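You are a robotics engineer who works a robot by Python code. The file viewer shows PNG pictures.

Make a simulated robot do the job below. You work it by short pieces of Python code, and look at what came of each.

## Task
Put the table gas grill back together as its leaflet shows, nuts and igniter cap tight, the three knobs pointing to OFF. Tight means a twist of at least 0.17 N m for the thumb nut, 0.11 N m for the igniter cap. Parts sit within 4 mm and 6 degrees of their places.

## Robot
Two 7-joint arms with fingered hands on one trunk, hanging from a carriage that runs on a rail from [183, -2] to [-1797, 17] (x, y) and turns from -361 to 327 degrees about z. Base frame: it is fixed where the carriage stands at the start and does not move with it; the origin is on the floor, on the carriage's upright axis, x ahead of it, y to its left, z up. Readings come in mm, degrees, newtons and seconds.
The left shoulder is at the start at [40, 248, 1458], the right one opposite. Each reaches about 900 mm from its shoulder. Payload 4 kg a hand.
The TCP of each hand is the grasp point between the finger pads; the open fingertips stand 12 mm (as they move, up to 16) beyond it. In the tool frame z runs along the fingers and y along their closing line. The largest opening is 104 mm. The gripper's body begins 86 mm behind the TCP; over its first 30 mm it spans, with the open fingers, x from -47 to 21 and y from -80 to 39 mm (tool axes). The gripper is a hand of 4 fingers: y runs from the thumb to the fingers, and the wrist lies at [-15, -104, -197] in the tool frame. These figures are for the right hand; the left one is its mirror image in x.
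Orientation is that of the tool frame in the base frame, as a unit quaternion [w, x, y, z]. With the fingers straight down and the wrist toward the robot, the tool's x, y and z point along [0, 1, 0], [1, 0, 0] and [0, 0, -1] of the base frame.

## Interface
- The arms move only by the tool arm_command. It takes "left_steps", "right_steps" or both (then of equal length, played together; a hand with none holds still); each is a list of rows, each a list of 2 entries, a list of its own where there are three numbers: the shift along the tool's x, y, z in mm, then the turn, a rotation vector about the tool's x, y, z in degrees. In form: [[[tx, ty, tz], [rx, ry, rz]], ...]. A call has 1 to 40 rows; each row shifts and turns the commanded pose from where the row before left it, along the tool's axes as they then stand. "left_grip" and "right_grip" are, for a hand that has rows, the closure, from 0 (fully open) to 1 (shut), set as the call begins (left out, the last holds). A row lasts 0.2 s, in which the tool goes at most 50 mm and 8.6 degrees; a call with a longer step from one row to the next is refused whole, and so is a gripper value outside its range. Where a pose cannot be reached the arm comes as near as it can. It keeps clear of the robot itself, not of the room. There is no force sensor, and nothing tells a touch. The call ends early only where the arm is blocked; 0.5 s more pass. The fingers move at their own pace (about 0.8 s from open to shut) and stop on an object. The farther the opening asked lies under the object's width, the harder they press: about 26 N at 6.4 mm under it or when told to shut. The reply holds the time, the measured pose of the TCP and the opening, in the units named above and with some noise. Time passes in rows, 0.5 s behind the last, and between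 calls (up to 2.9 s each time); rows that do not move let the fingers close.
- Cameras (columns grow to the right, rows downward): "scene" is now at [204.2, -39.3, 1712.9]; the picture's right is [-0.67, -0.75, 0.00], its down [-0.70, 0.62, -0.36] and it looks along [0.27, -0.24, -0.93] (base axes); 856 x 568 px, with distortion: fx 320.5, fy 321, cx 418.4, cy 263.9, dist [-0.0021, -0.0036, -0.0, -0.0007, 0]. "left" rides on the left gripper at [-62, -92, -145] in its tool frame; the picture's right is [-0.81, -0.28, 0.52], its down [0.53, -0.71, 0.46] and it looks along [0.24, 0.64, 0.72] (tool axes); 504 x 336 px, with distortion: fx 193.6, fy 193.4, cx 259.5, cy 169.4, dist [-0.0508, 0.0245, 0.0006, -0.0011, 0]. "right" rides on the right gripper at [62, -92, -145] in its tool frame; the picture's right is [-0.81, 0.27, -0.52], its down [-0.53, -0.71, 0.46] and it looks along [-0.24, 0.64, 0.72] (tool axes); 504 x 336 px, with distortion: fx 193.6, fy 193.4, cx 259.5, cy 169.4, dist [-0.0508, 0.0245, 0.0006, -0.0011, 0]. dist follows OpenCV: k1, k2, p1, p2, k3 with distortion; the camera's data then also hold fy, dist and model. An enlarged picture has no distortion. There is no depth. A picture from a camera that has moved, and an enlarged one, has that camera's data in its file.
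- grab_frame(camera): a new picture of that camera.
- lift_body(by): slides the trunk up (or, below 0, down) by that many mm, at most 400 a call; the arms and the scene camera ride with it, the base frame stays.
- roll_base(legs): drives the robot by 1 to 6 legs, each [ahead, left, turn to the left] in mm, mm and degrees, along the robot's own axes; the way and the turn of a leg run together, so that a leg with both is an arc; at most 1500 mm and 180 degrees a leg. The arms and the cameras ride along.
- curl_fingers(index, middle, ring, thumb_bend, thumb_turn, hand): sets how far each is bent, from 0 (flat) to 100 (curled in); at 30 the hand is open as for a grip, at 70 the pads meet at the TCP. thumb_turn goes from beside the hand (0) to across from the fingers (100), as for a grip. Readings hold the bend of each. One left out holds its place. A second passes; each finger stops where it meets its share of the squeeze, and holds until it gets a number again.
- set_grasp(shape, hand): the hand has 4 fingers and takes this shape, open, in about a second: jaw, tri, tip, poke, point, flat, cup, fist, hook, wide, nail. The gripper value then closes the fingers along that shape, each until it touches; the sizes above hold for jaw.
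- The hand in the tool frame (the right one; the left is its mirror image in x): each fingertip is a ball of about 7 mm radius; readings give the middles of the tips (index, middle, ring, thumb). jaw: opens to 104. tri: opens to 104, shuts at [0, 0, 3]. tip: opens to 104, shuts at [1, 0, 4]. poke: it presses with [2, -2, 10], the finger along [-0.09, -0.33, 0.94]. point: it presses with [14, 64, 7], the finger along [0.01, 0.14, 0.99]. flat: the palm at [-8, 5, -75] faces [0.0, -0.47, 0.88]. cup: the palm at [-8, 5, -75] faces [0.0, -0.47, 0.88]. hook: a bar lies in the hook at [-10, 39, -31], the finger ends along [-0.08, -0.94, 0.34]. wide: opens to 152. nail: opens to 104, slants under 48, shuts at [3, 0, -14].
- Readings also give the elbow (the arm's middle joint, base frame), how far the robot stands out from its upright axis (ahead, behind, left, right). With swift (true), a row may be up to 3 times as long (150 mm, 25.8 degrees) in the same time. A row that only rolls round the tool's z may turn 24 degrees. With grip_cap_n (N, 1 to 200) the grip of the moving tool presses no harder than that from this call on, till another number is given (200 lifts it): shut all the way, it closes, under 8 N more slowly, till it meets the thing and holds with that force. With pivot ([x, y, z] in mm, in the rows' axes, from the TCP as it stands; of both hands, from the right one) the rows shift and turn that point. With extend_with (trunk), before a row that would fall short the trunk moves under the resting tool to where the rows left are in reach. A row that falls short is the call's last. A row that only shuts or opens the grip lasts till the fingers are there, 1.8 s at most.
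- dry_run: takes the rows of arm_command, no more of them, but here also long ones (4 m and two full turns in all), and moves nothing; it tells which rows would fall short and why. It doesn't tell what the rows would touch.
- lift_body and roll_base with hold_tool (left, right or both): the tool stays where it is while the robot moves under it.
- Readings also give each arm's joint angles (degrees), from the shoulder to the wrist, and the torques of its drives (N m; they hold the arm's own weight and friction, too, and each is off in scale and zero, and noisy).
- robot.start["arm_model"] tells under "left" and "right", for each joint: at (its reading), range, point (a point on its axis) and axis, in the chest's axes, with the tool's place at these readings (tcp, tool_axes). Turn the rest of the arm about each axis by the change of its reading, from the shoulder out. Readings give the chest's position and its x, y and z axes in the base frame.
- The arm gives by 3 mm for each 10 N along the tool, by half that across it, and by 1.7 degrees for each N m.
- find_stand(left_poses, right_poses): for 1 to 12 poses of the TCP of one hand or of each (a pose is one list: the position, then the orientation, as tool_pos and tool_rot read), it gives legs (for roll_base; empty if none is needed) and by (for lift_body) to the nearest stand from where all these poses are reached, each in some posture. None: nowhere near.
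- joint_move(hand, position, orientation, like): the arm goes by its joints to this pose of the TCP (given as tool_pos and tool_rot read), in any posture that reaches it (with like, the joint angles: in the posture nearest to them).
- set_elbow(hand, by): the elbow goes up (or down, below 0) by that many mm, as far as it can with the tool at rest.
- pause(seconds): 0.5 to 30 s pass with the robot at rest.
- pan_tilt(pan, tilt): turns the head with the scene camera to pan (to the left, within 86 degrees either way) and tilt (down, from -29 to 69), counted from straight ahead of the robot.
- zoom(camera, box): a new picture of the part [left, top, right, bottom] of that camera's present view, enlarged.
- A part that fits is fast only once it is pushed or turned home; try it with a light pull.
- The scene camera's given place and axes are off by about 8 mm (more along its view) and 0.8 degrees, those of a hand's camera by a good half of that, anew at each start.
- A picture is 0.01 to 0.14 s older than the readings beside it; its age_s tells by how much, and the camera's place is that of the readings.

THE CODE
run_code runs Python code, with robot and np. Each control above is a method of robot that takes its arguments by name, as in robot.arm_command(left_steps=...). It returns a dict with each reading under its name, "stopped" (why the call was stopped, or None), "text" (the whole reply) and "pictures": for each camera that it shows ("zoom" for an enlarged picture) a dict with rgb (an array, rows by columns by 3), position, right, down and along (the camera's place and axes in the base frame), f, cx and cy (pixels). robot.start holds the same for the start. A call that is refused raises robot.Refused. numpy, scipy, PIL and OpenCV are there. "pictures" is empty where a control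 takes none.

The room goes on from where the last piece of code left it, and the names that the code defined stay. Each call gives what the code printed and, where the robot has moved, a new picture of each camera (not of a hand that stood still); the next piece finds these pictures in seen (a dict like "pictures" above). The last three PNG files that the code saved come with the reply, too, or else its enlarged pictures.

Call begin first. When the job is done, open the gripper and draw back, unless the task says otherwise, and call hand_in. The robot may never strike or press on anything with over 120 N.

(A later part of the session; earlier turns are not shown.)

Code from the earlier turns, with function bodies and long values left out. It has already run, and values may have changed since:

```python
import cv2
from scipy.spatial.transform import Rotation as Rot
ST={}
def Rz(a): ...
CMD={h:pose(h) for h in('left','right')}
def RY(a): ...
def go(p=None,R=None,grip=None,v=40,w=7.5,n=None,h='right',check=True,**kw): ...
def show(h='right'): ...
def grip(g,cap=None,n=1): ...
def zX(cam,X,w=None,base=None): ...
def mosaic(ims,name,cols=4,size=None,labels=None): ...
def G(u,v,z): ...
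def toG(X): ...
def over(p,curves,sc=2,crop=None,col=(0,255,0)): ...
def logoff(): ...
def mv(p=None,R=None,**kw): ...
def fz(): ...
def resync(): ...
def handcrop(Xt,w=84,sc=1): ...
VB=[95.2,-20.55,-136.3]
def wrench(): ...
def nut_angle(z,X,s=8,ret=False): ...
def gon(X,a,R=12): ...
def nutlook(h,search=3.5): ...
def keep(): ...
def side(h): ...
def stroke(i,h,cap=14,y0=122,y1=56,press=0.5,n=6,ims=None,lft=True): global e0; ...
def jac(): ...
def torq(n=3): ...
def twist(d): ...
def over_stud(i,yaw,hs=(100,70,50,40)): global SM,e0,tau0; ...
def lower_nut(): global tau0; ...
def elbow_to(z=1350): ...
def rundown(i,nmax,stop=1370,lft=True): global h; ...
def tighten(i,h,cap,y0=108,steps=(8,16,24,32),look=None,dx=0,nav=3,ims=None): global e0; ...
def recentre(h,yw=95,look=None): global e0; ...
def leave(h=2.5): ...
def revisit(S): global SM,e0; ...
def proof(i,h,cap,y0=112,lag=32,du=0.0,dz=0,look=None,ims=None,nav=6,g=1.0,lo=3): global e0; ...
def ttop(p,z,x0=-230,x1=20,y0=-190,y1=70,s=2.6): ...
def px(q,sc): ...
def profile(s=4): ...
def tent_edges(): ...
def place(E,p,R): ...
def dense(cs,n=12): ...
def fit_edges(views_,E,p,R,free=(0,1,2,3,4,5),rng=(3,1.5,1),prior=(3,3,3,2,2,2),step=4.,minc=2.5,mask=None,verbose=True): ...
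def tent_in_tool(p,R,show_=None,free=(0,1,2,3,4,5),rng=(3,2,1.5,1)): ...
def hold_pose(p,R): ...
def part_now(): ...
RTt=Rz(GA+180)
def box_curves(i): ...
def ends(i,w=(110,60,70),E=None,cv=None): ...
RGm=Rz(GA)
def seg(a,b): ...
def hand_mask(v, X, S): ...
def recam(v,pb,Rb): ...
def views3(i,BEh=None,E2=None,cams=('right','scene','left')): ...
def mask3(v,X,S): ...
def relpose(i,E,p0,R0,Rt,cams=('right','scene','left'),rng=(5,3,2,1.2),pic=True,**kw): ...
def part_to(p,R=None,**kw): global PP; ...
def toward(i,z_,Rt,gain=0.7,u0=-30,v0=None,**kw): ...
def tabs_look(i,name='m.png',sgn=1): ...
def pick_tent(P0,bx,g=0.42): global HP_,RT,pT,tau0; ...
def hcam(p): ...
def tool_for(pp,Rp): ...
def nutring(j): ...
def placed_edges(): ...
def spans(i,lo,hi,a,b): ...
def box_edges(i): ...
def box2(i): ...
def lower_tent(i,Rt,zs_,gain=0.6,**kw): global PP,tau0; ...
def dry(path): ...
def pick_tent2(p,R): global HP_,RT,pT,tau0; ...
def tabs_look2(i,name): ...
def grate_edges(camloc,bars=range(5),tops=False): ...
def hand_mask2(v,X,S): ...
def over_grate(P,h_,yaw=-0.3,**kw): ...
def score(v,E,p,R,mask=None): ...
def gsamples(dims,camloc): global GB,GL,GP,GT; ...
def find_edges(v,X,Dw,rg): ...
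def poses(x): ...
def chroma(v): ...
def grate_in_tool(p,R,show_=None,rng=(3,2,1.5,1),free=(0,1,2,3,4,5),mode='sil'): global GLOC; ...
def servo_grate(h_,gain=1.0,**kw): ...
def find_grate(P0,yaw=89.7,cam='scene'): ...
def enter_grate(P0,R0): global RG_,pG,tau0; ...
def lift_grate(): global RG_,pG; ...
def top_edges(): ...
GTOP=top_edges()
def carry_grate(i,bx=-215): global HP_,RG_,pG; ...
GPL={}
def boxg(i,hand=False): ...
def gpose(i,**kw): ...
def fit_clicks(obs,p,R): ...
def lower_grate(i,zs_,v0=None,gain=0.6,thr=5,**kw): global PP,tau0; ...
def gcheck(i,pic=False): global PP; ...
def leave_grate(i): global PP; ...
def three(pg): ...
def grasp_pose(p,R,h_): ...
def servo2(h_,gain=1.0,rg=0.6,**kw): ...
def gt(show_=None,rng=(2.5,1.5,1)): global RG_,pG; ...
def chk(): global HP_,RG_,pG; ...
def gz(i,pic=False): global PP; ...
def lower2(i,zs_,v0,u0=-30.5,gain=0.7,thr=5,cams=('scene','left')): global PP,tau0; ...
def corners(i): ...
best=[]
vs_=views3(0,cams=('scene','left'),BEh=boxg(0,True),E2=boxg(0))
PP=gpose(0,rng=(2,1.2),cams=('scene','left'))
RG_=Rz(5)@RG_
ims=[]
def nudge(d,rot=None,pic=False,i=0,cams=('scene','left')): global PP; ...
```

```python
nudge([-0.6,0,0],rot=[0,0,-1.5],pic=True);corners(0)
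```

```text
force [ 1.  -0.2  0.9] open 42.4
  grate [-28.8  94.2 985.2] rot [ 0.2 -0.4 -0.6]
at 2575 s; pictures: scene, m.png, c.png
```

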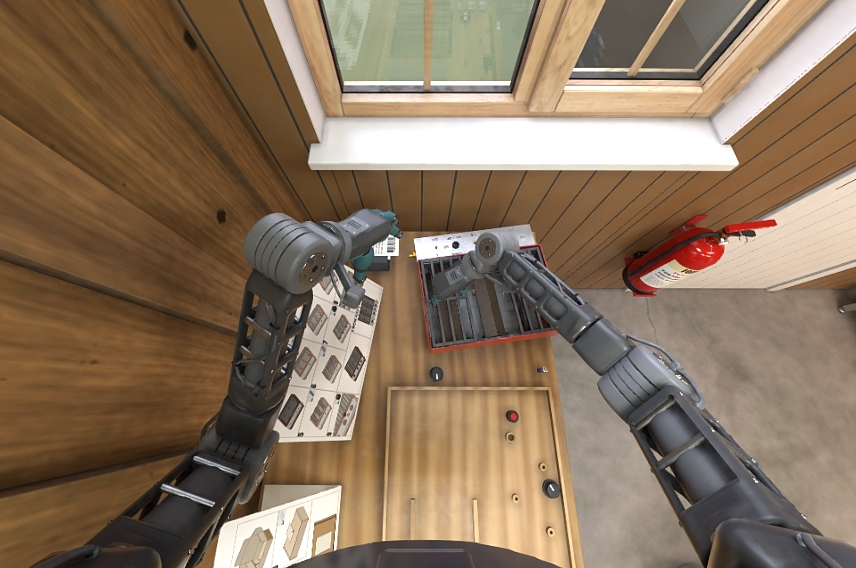

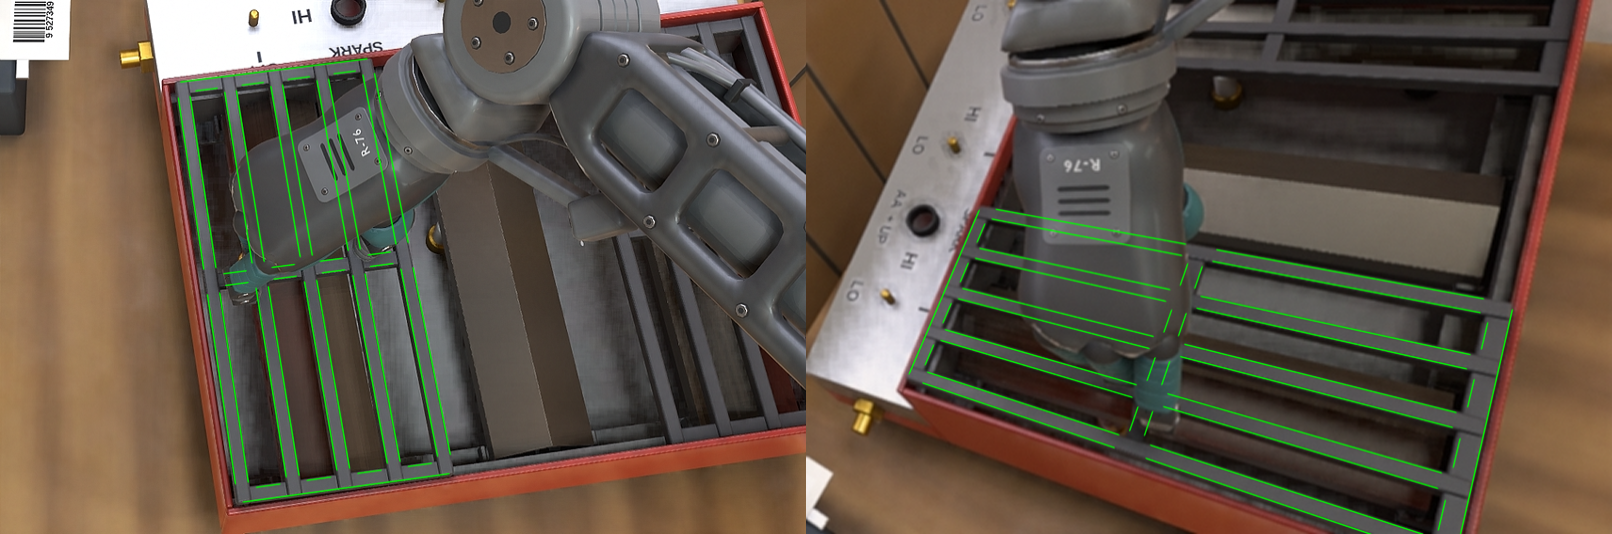

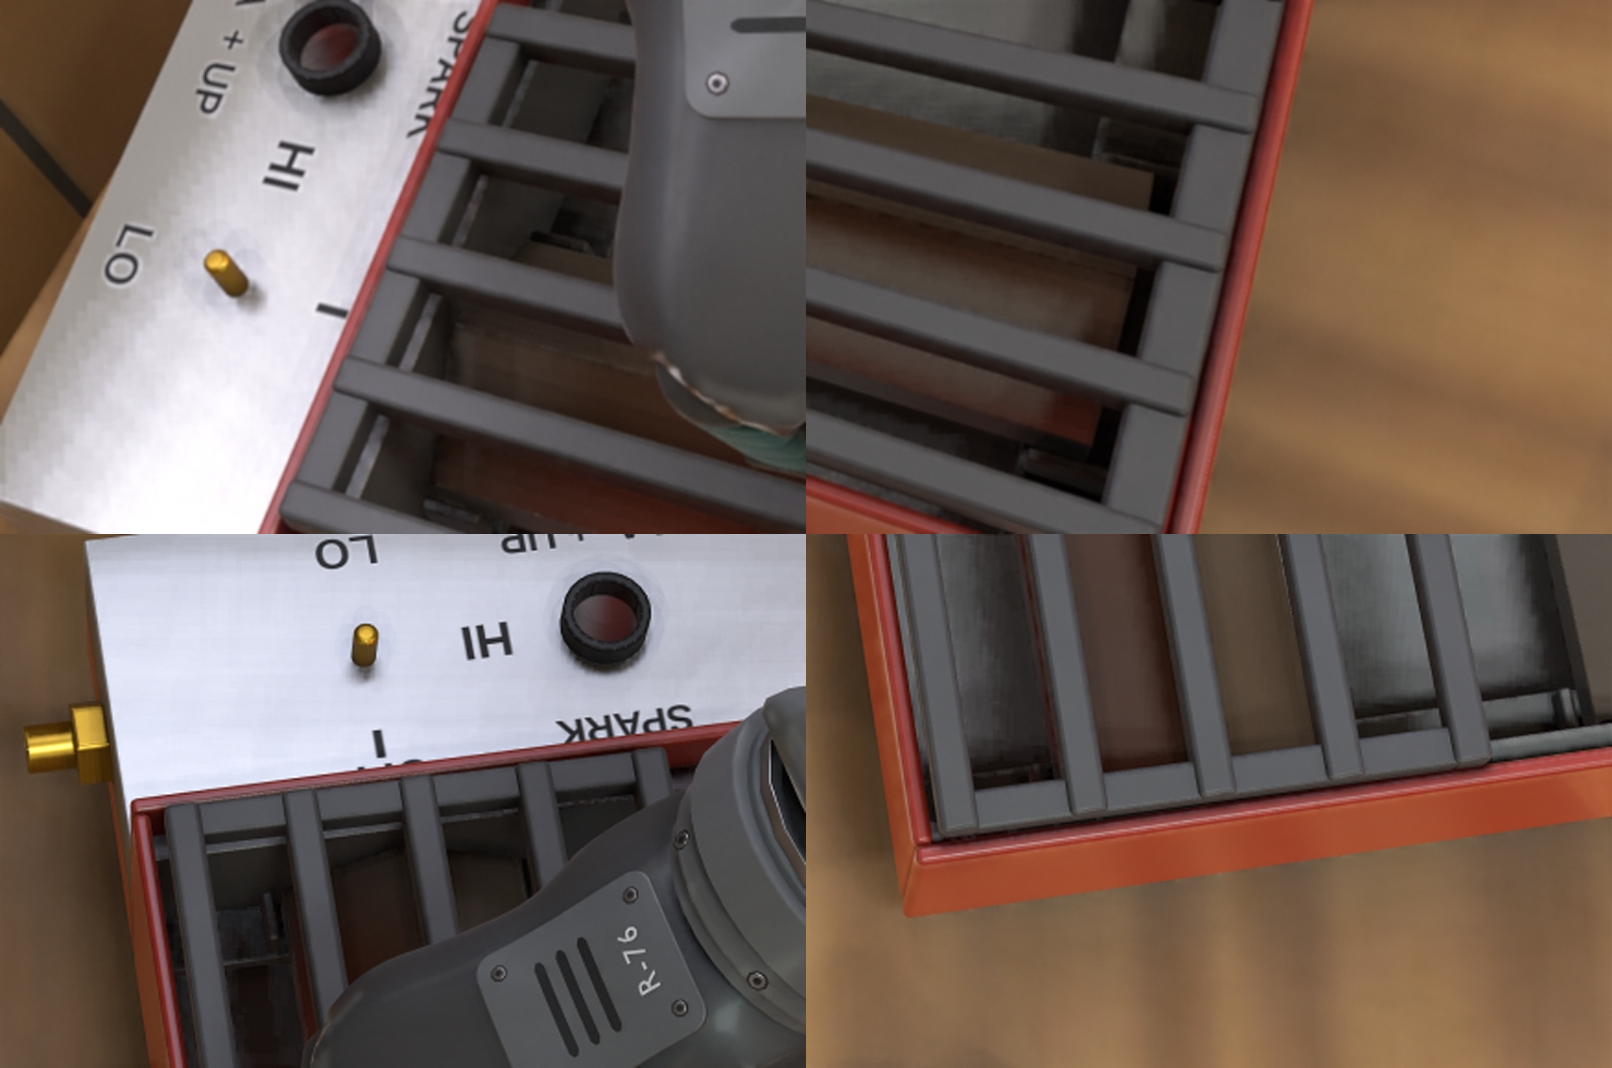

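```python
nudge([-0.7,0.2,-2],rot=[0,0,0.4])
for k in range(4):
    rv=np.degrees(Rot.from_matrix(RGm.T@PP[1]@RTt.T@RGm).as_rotvec())
    if abs(rv[1])>1.3 or fz()[2]>5 or toG(PP[0])[2]<976.5: break
    nudge([0,0.2,-2.2])
corners(0)
```

```text
force [ 2.7 -0.7  1.2] open 42.4
  grate [-29.   94.6 983.9] rot [-0.2  0.6 -0.5]
force [ 2.7 -1.5  0.8] open 43.8
  grate [-29.   94.3 980.5] rot [-1.7  2.  -0.2]
at 2576 s; pictures: scene, right, c.png
```

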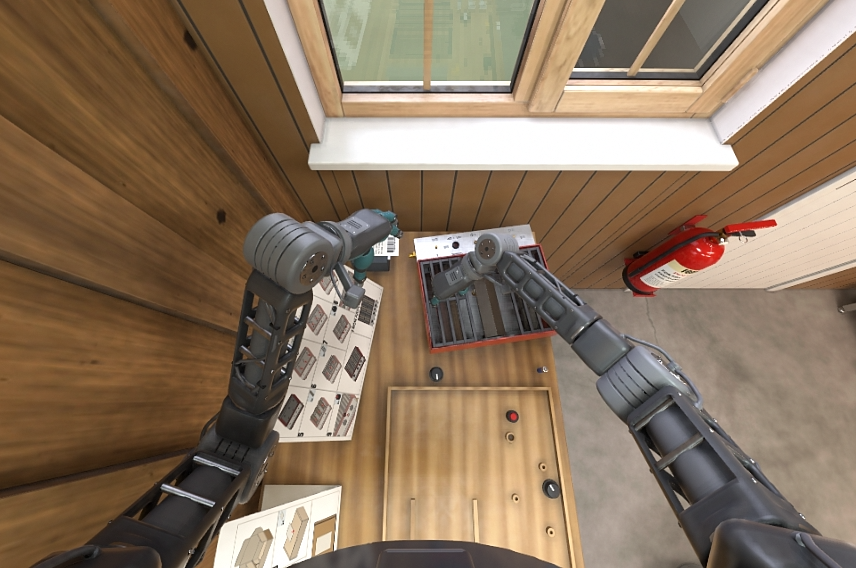

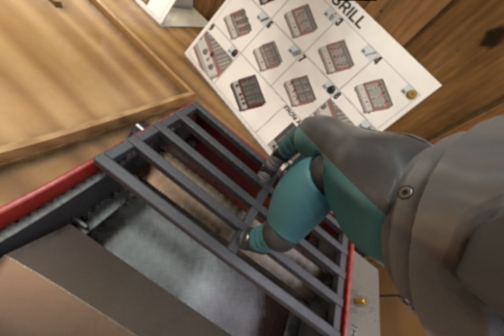

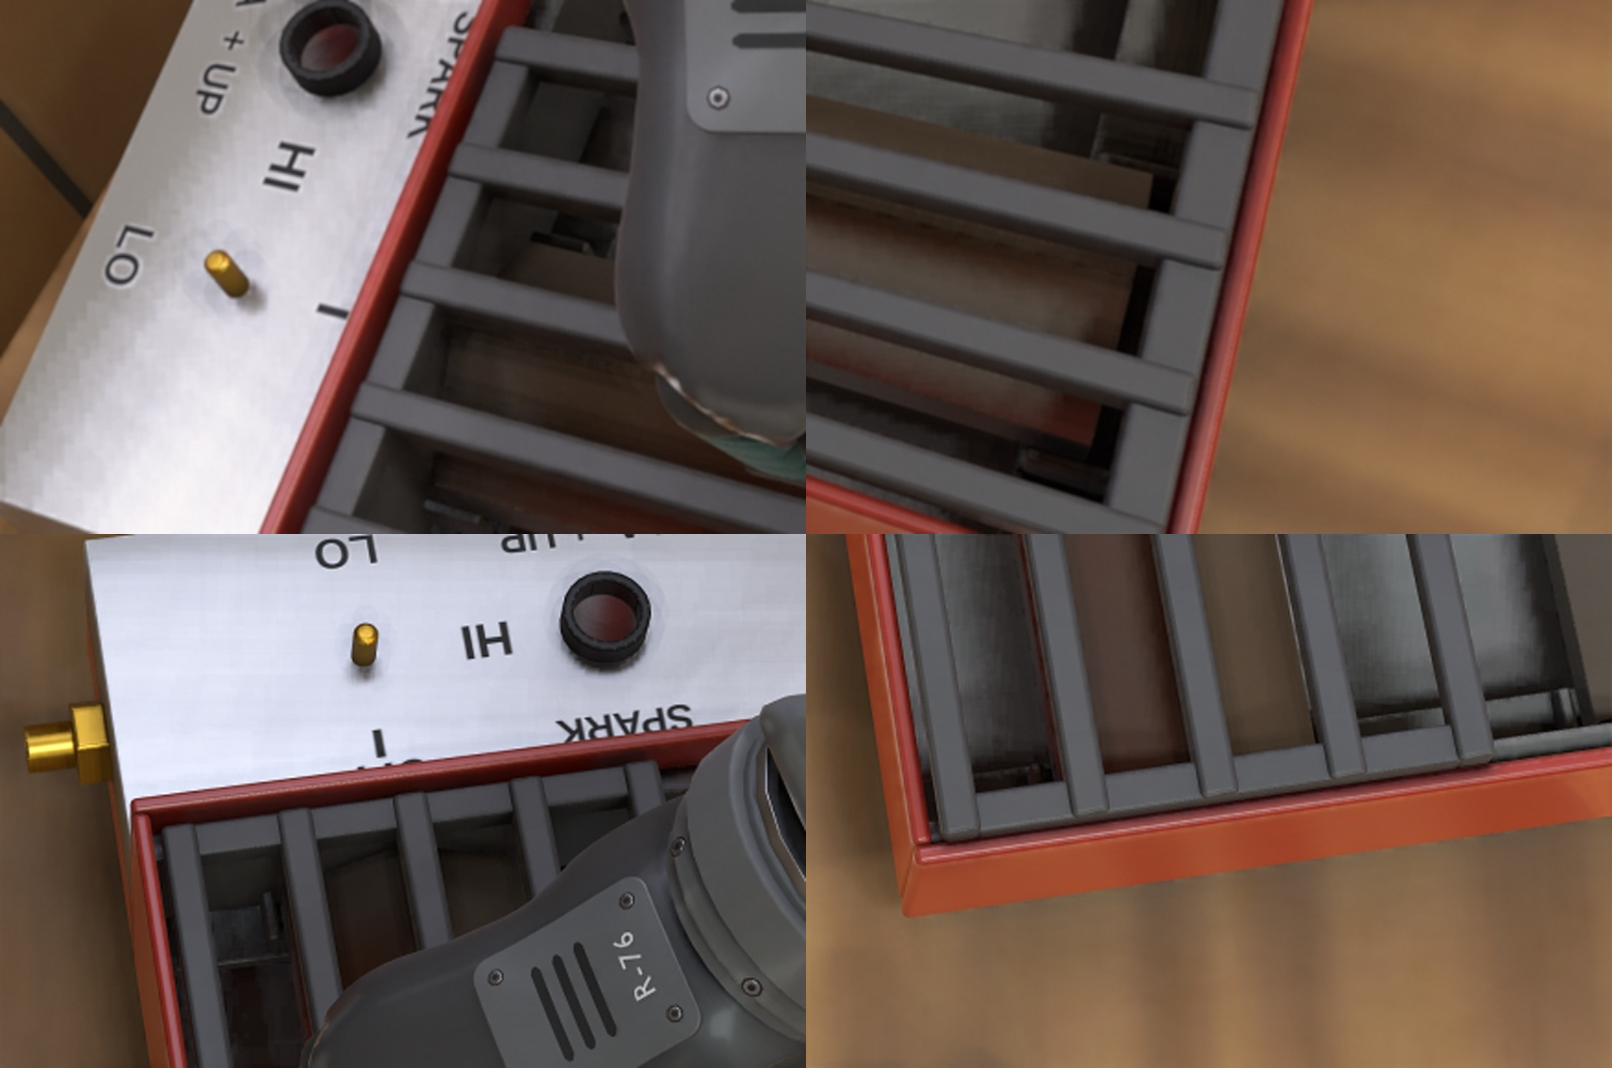

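```python
nudge([1.2,0,-0.5],rot=[0,0,0.2])
for k in range(4):
    if fz()[2]>4: break
    nudge([0,0.2,-1.6])
corners(0)
```

```text
force [-0.7 -3.1  1.1] open 40.7
  grate [-28.   93.3 980.1] rot [-1.7  1.9 -1.7]
force [ 0.9 -3.2  0.5] open 41.0
  grate [-27.9  93.2 979. ] rot [-1.9  2.3 -1.8]
force [ 1.6 -3.2  3.9] open 41.4
  grate [-28.   93.1 978.7] rot [-1.8  2.1 -1.7]
force [ 1.1 -3.1  5.5] open 41.4
  grate [-28.   93.4 978. ] rot [-1.5  1.9 -1.7]
at 2578 s; pictures: scene, right, c.png
```

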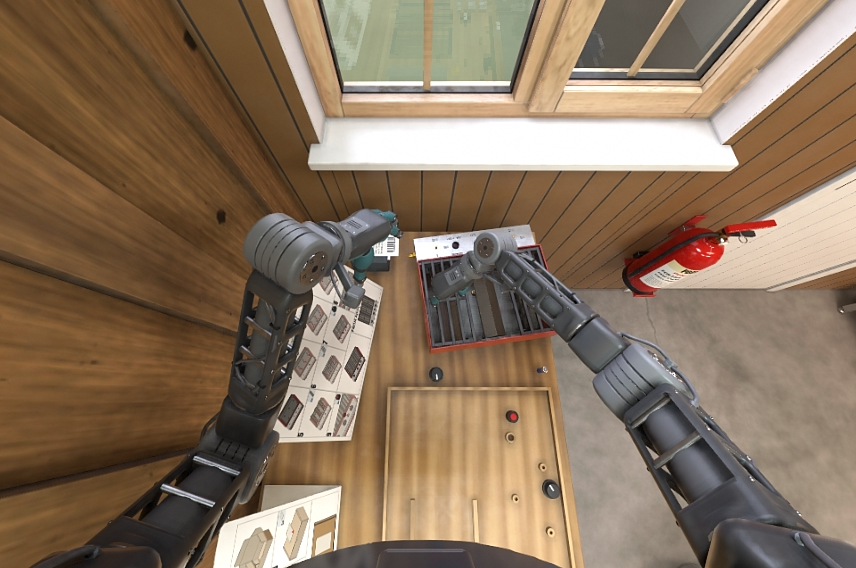

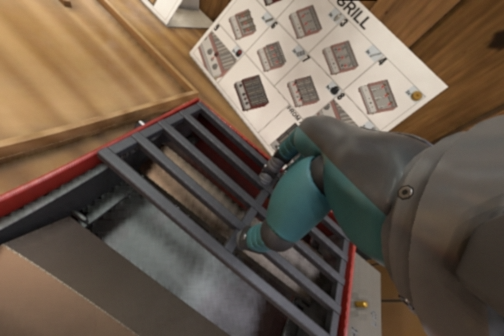

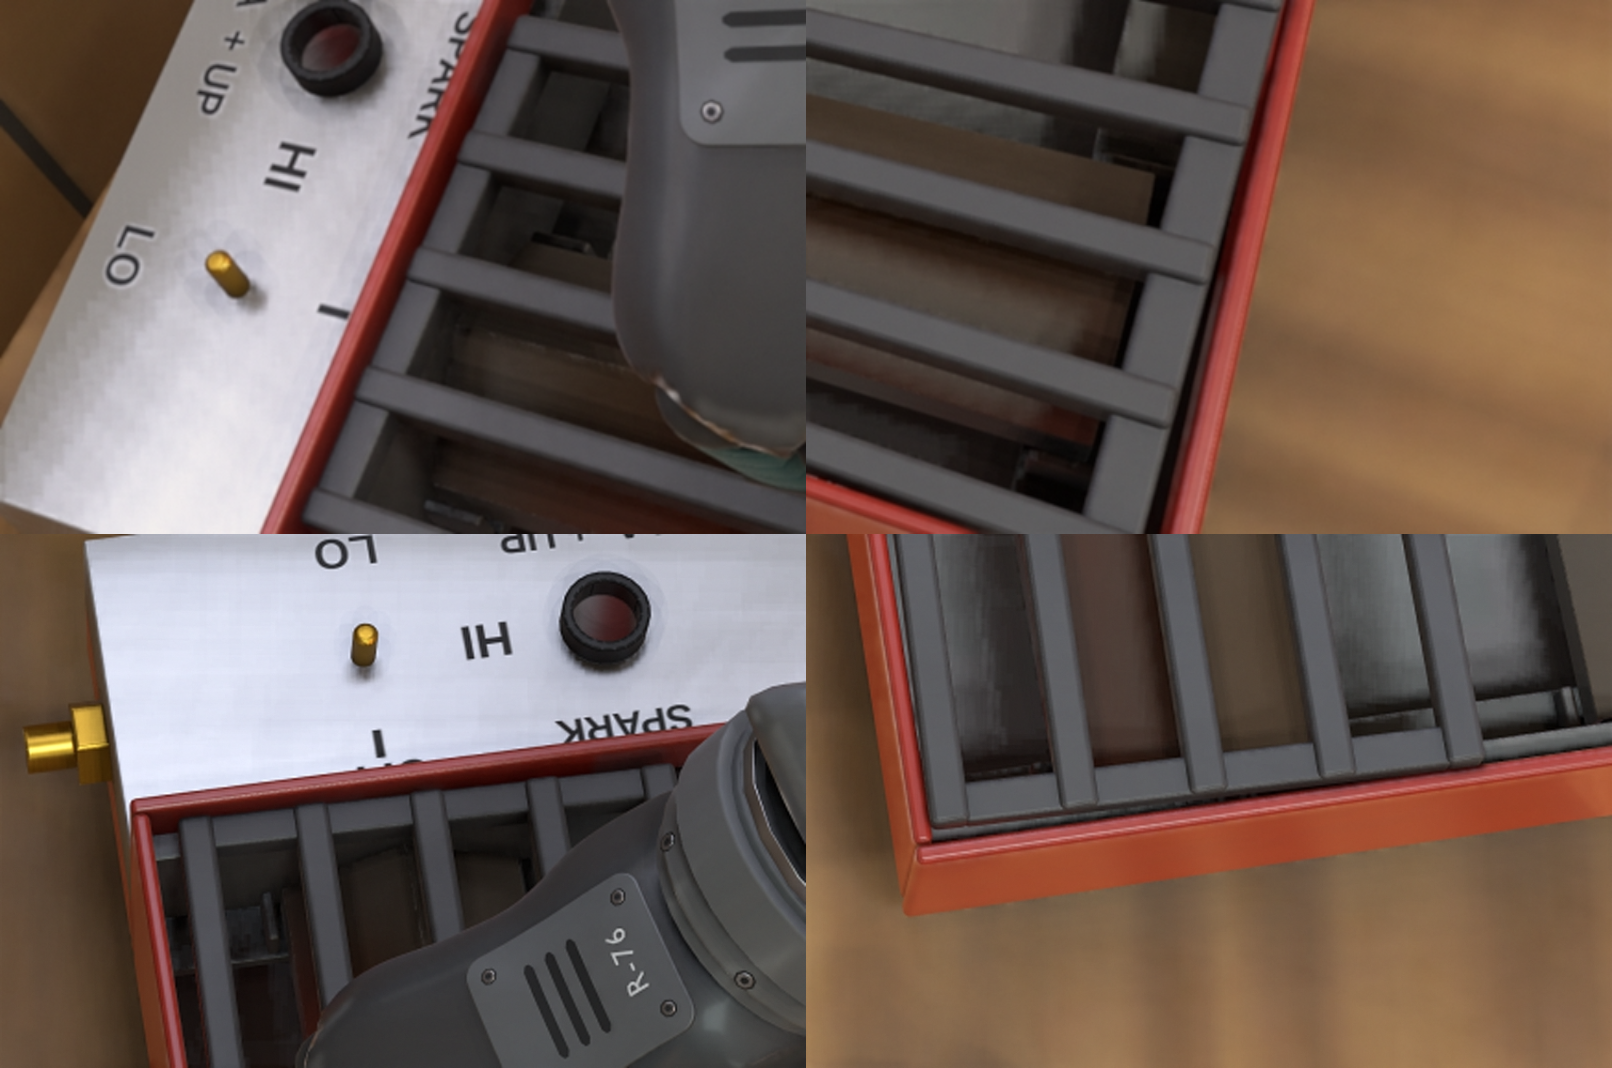

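```python
nudge([-0.3,0,0.3],rot=[0,0,1.0]);nudge([-0.3,0,0],rot=[0,0,0.7]);corners(0)
```

```text
force [ 3.5 -3.2  3.8] open 41.4
  grate [-28.1  93.3 978.3] rot [-1.2  2.2 -1.8]
force [ 4.2 -2.4  3.9] open 41.5
  grate [-28.3  93.4 978.8] rot [-0.9  2.1 -1.7]
at 2579 s; pictures: scene, c.png
```

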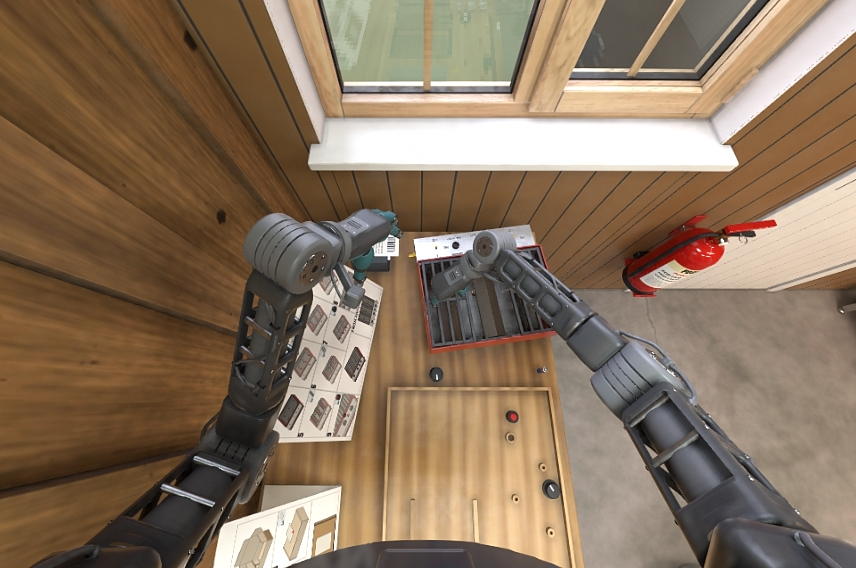

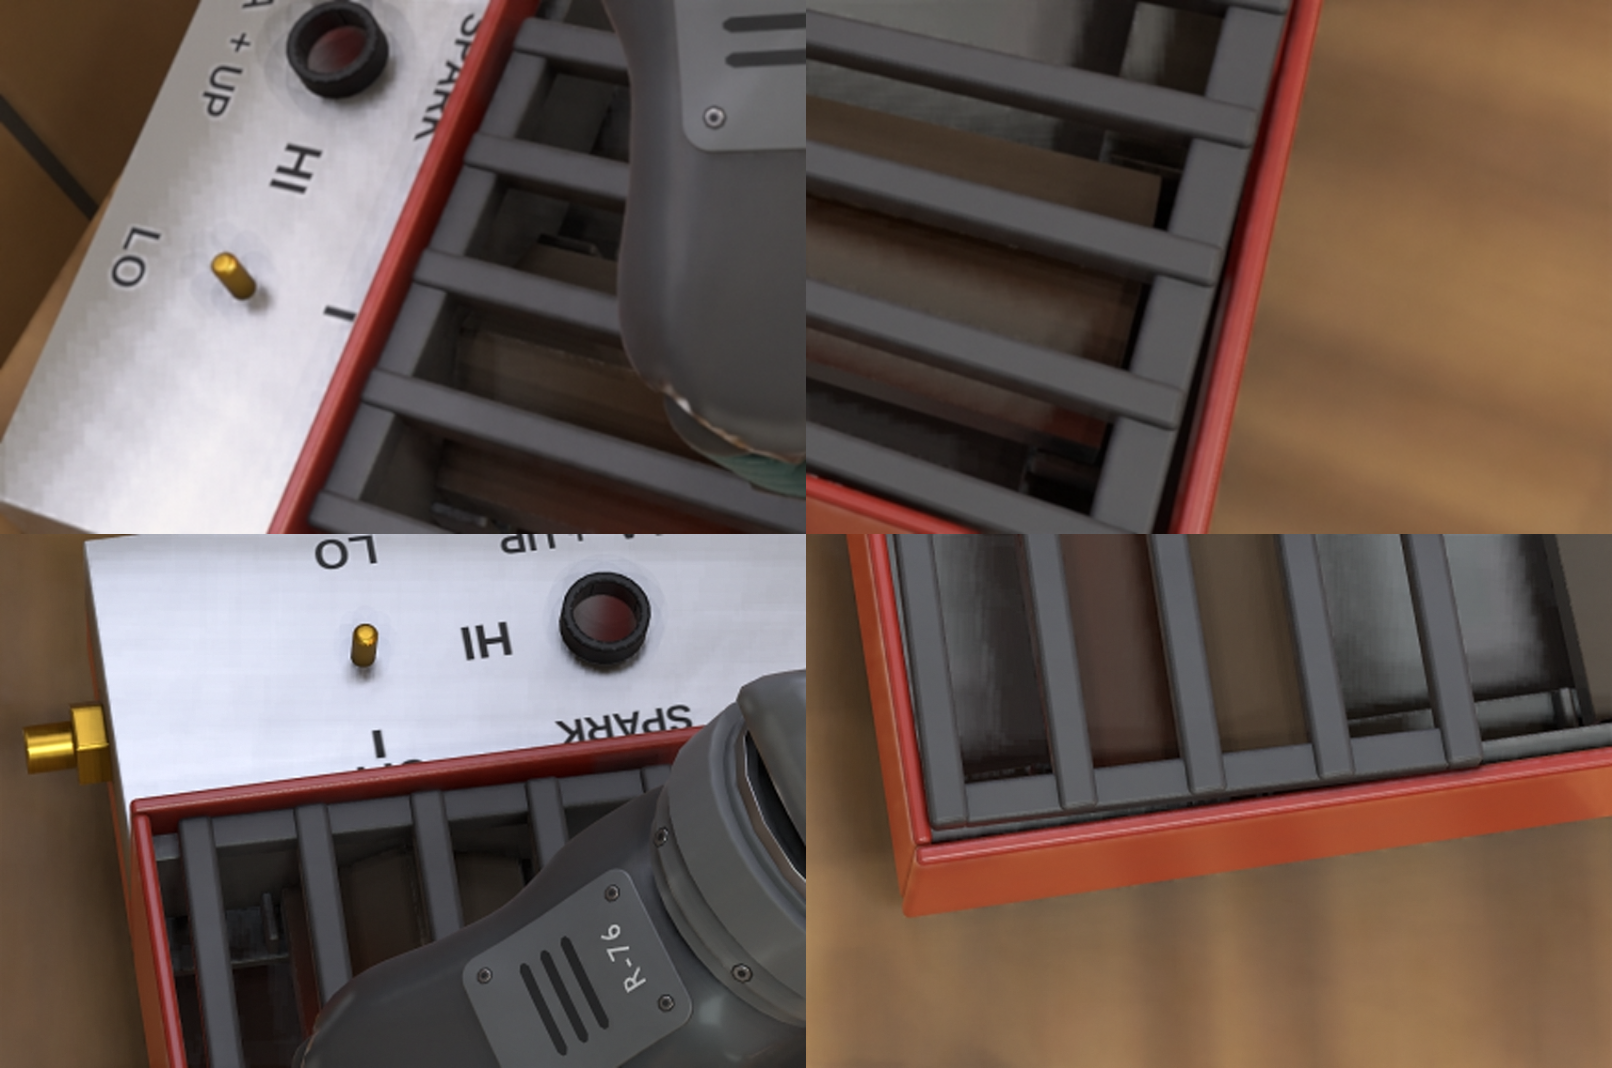

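```python
for k in range(3):
    nudge([0.2,1.1,0],rot=[0,0,0.6])
    rv=np.degrees(Rot.from_matrix(RGm.T@PP[1]@RTt.T@RGm).as_rotvec())
    if rv[2]>-0.7: break
corners(0)
```

```text
force [ 3.4 -3.6  4.3] open 41.4
  grate [-28.1  93.3 978.2] rot [-1.1  2.1 -1.7]
force [ 3.8 -0.3  1.3] open 44.8
  grate [-29.3  95.7 978.2] rot [-1.7  1.9 -0.3]
at 2580 s; pictures: scene, right, c.png
```

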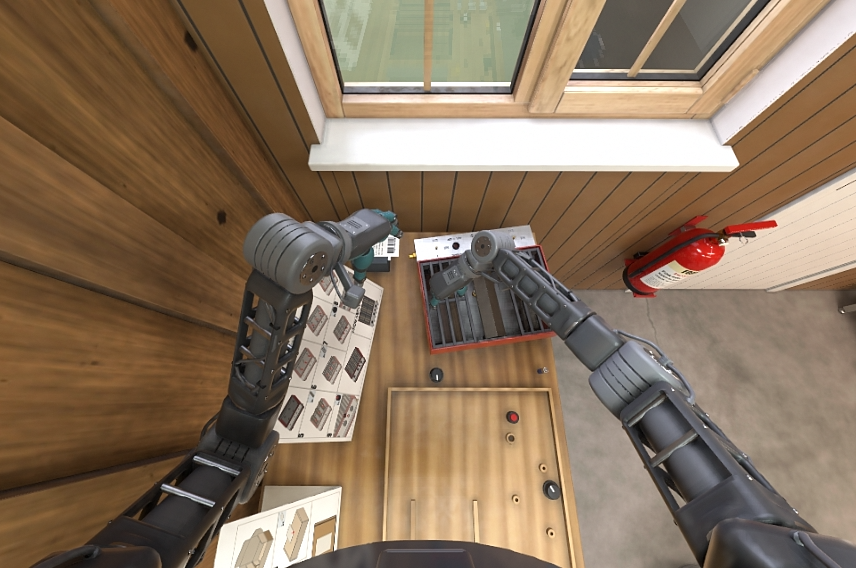

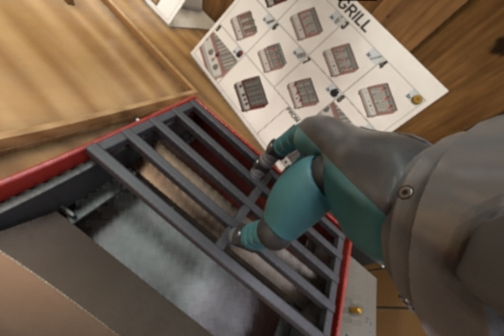

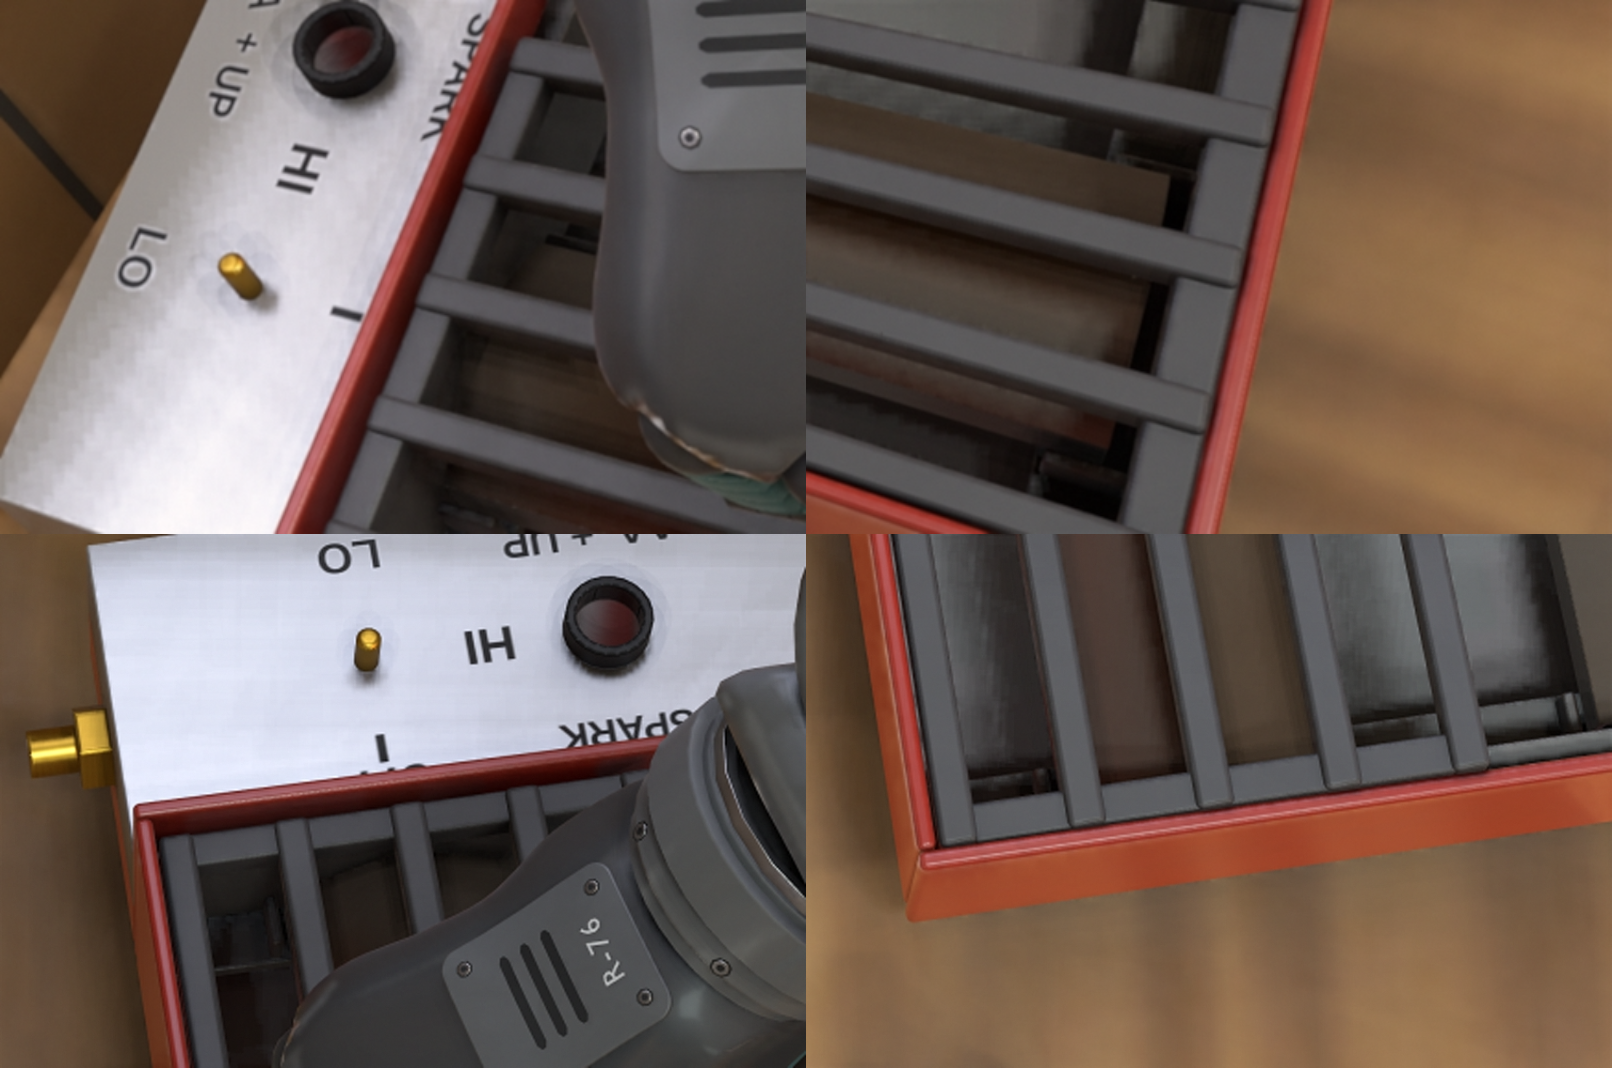

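```python
nudge([1.0,0,-0.8],rot=[0.3,-0.6,0])
for k in range(4):
    rv=np.degrees(Rot.from_matrix(RGm.T@PP[1]@RTt.T@RGm).as_rotvec())
    if fz()[2]>6 or abs(rv[1])<0.6: break
    nudge([0.2,0,-1.3],rot=[0,-0.5,0])
corners(0)
```

```text
force [ 2.  -3.5  2.5] open 41.4
  grate [-28.5  94.3 974.1] rot [-1.1  0.5 -1.3]
at 2581 s; pictures: scene, right, c.png
```

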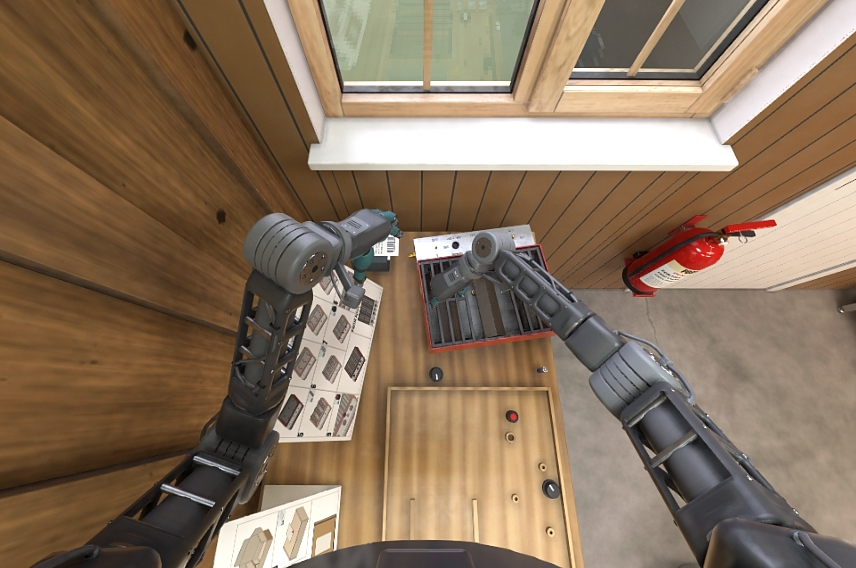

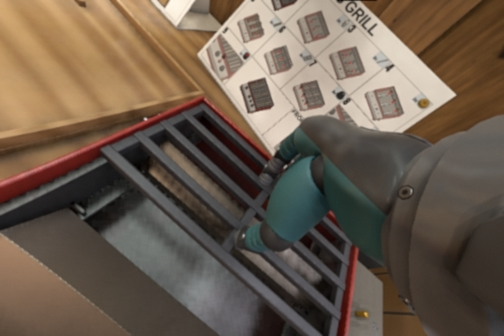

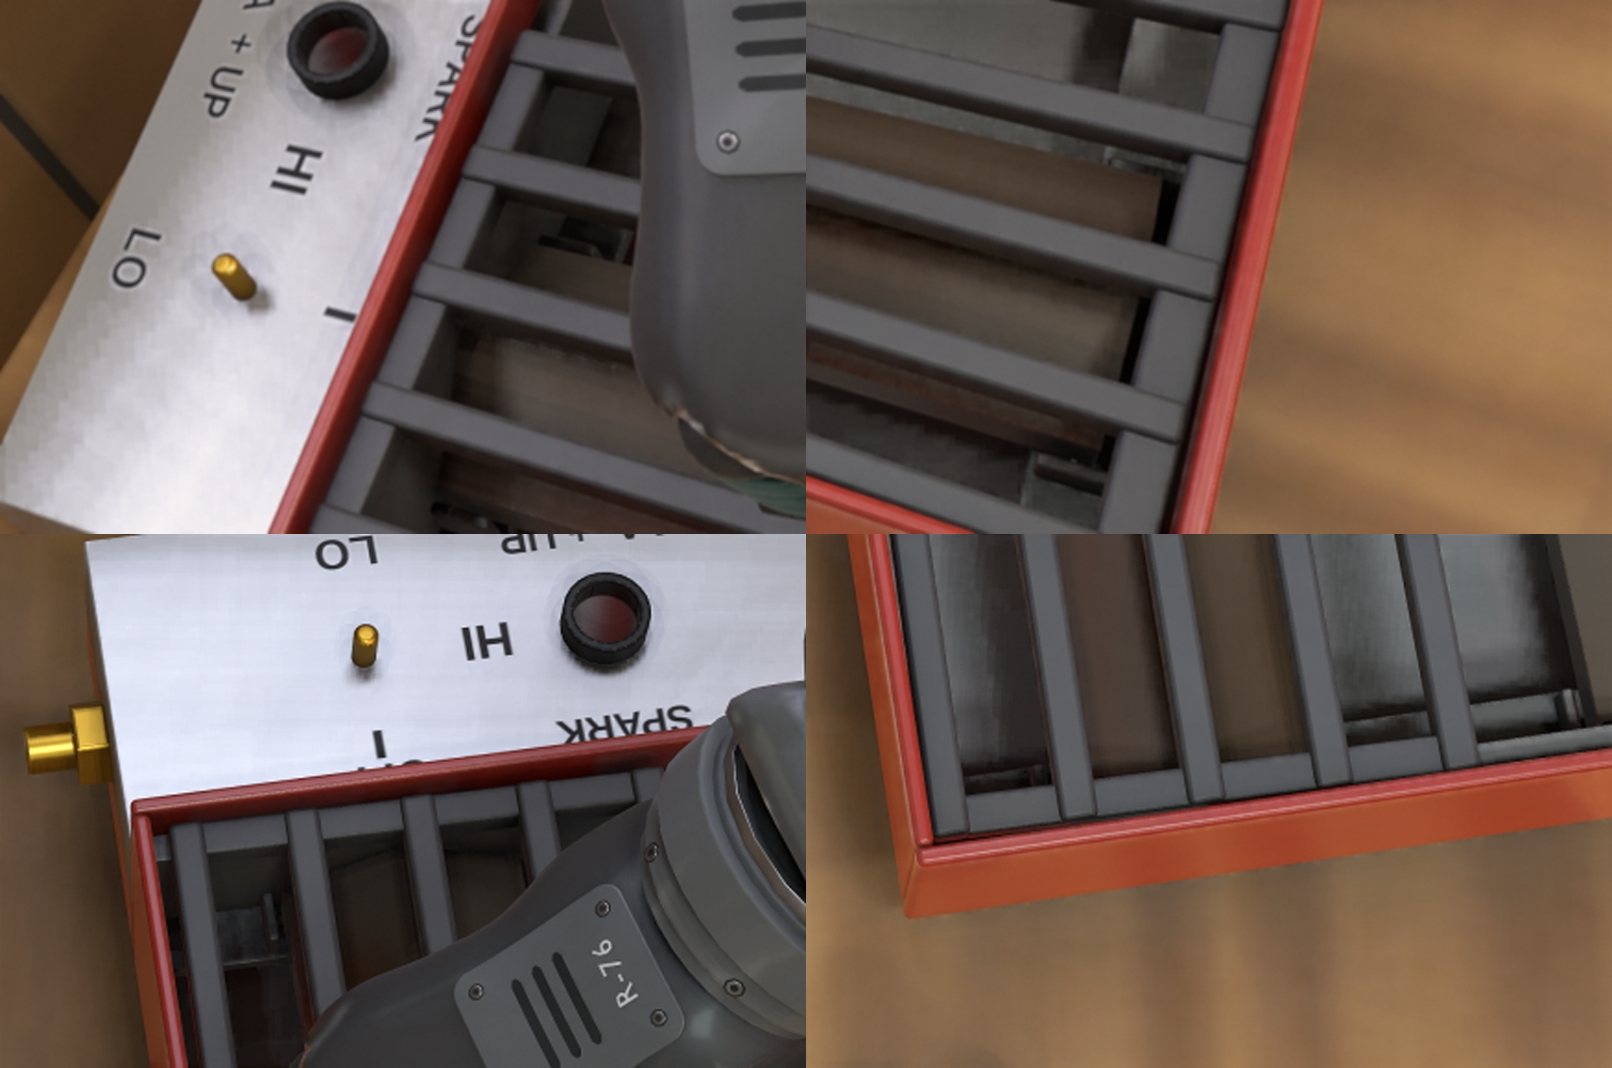

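```python
nudge([0,1.0,-0.5],rot=[0,0,0.7])
grip(0.39,n=3);print(ST['right_opening'],ST['right_fingertips'],RGm.T@fz());z0,_=gz(0)
pG,RG_=PP;ims=[];gt(rng=(4,3,2,1));gt(ims);ims.append(handcrop([0,0,3],150,1.6));mosaic(ims,'h.png',2)
```

```text
force [ 2.6 -4.6  2.5] open 41.5
  grate [-28.2  94.4 974.3] rot [-0.8  0.6 -1.3]
58.2 [[-0.8, 32.5, 4.3], [-9.2, -4.0, -51.5], [-24.5, -7.0, -59.2], [-0.1, -40.5, 3.3]] [ 0.2 -3.6  8.4]
  grate [-28.3  95.6 973.3] rot [-0.7  0.5 -0.7]
  fit [0.27, 2.93, -1.53, 1.59, 1.48, 0.26] n 326 inl 0.53
  grate in level tool frame [-1.8 -0.6  6.2] long axis [-2.5, 0.7] up [0.7, -0.2]
  fit [0.3, 0.19, 0.16, -0.35, 0.14, 0.24] n 324 inl 0.56
  grate in level tool frame [-2.1 -0.4  6. ] long axis [-2.7, 0.5] up [0.5, 0.1]
at 2583 s; pictures: scene, right, h.png
```

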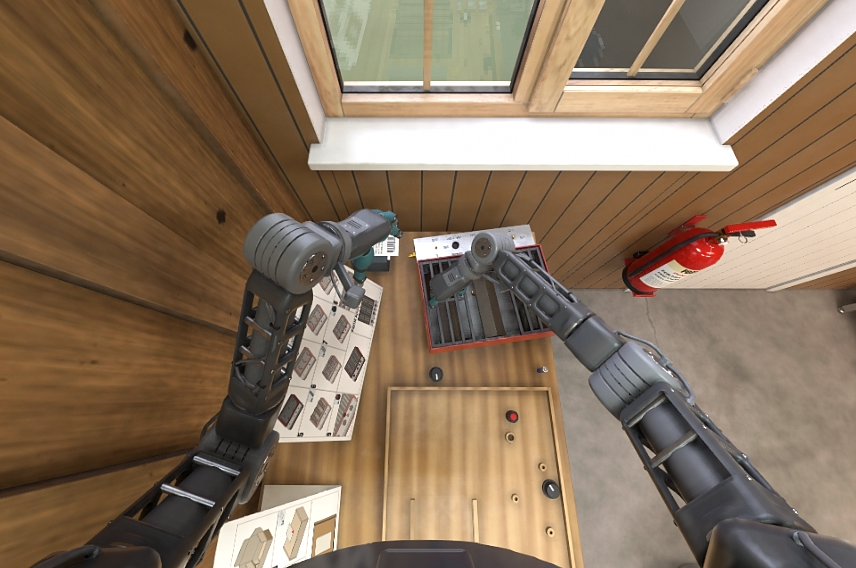

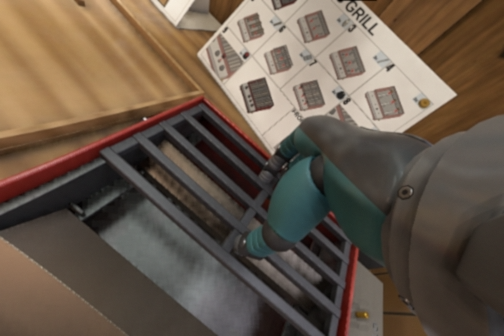

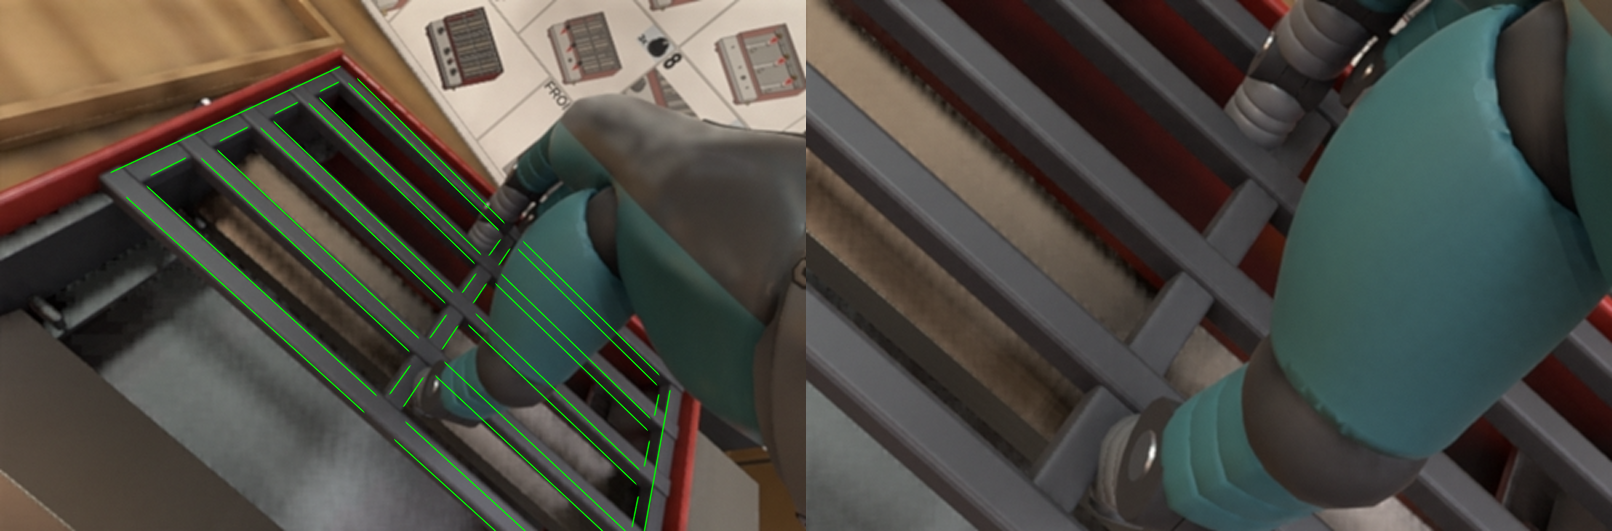

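```python
def leave2(i):
    z0,_=gz(i)
    for d in(2.2,2.2,2.2,2.2,3,4,10):
        go(CMD['right'][0]+[0,0,d],v=2.5);logoff();print(RGm.T@fz(),ST['right_opening'],end='');z1,rv=gz(i)
        assert z1<z0+2 and fz()[2]>1.5,'follows'
    resync();mv(np.r_[CMD['right'][0][:2],1060],v=20)
leave2(0)
mv([170,-300,1080],RY(60),w=5);mv([120,-330,1080],RY(10),w=5);gz(0);GPL[0]=PP[0].copy();RG0=PP[1]
PP=(GPL[2],RTt);gz(2)
a=zX('scene',G(-30,-20,960),170);b=zX('left',G(-30,0,960),200)
mosaic([cv2.resize(a['rgb'],(806,534)),cv2.resize(b['rgb'],(806,534))],'m.png',2)
```

```text
grate [-29.3  95.8 974.2] rot [-0.5  0.  -0.6]
[ 0.1 -2.1  6.6] 62.7  grate [-29.4  96.6 974.6] rot [-0.3  0.3 -0.3]
[-0.1 -3.1  7.5] 60.5  grate [-29.5  96.6 974.8] rot [-0.3  0.2 -0.3]
[-0.1 -2.8  8.7] 59.2  grate [-29.5  96.7 974.8] rot [-0.1  0.2 -0.2]
[-0.3 -1.1  8.5] 64.8  grate [-29.4  97.  975.6] rot [ 0.2  0.  -0.1]
[-0.1 -0.6  8.2] 64.8  grate [-29.7  96.7 974.8] rot [-0.2  0.1 -0.2]
[-0.3  0.3  7.6] 64.8  grate [-29.9  96.9 975.4] rot [-0.   0.1 -0.2]
[-0.8 -0.1  7.7] 64.8  grate [-30.1  96.9 975.4] rot [ 0.  -0.1 -0.1]
  grate [-30.   96.7 975. ] rot [ 0.4 -0.  -0.1]
  grate [ -31.1 -135.   976.1] rot [0.2 0.5 0.1]
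at 2595 s; pictures: scene, right, m.png
```

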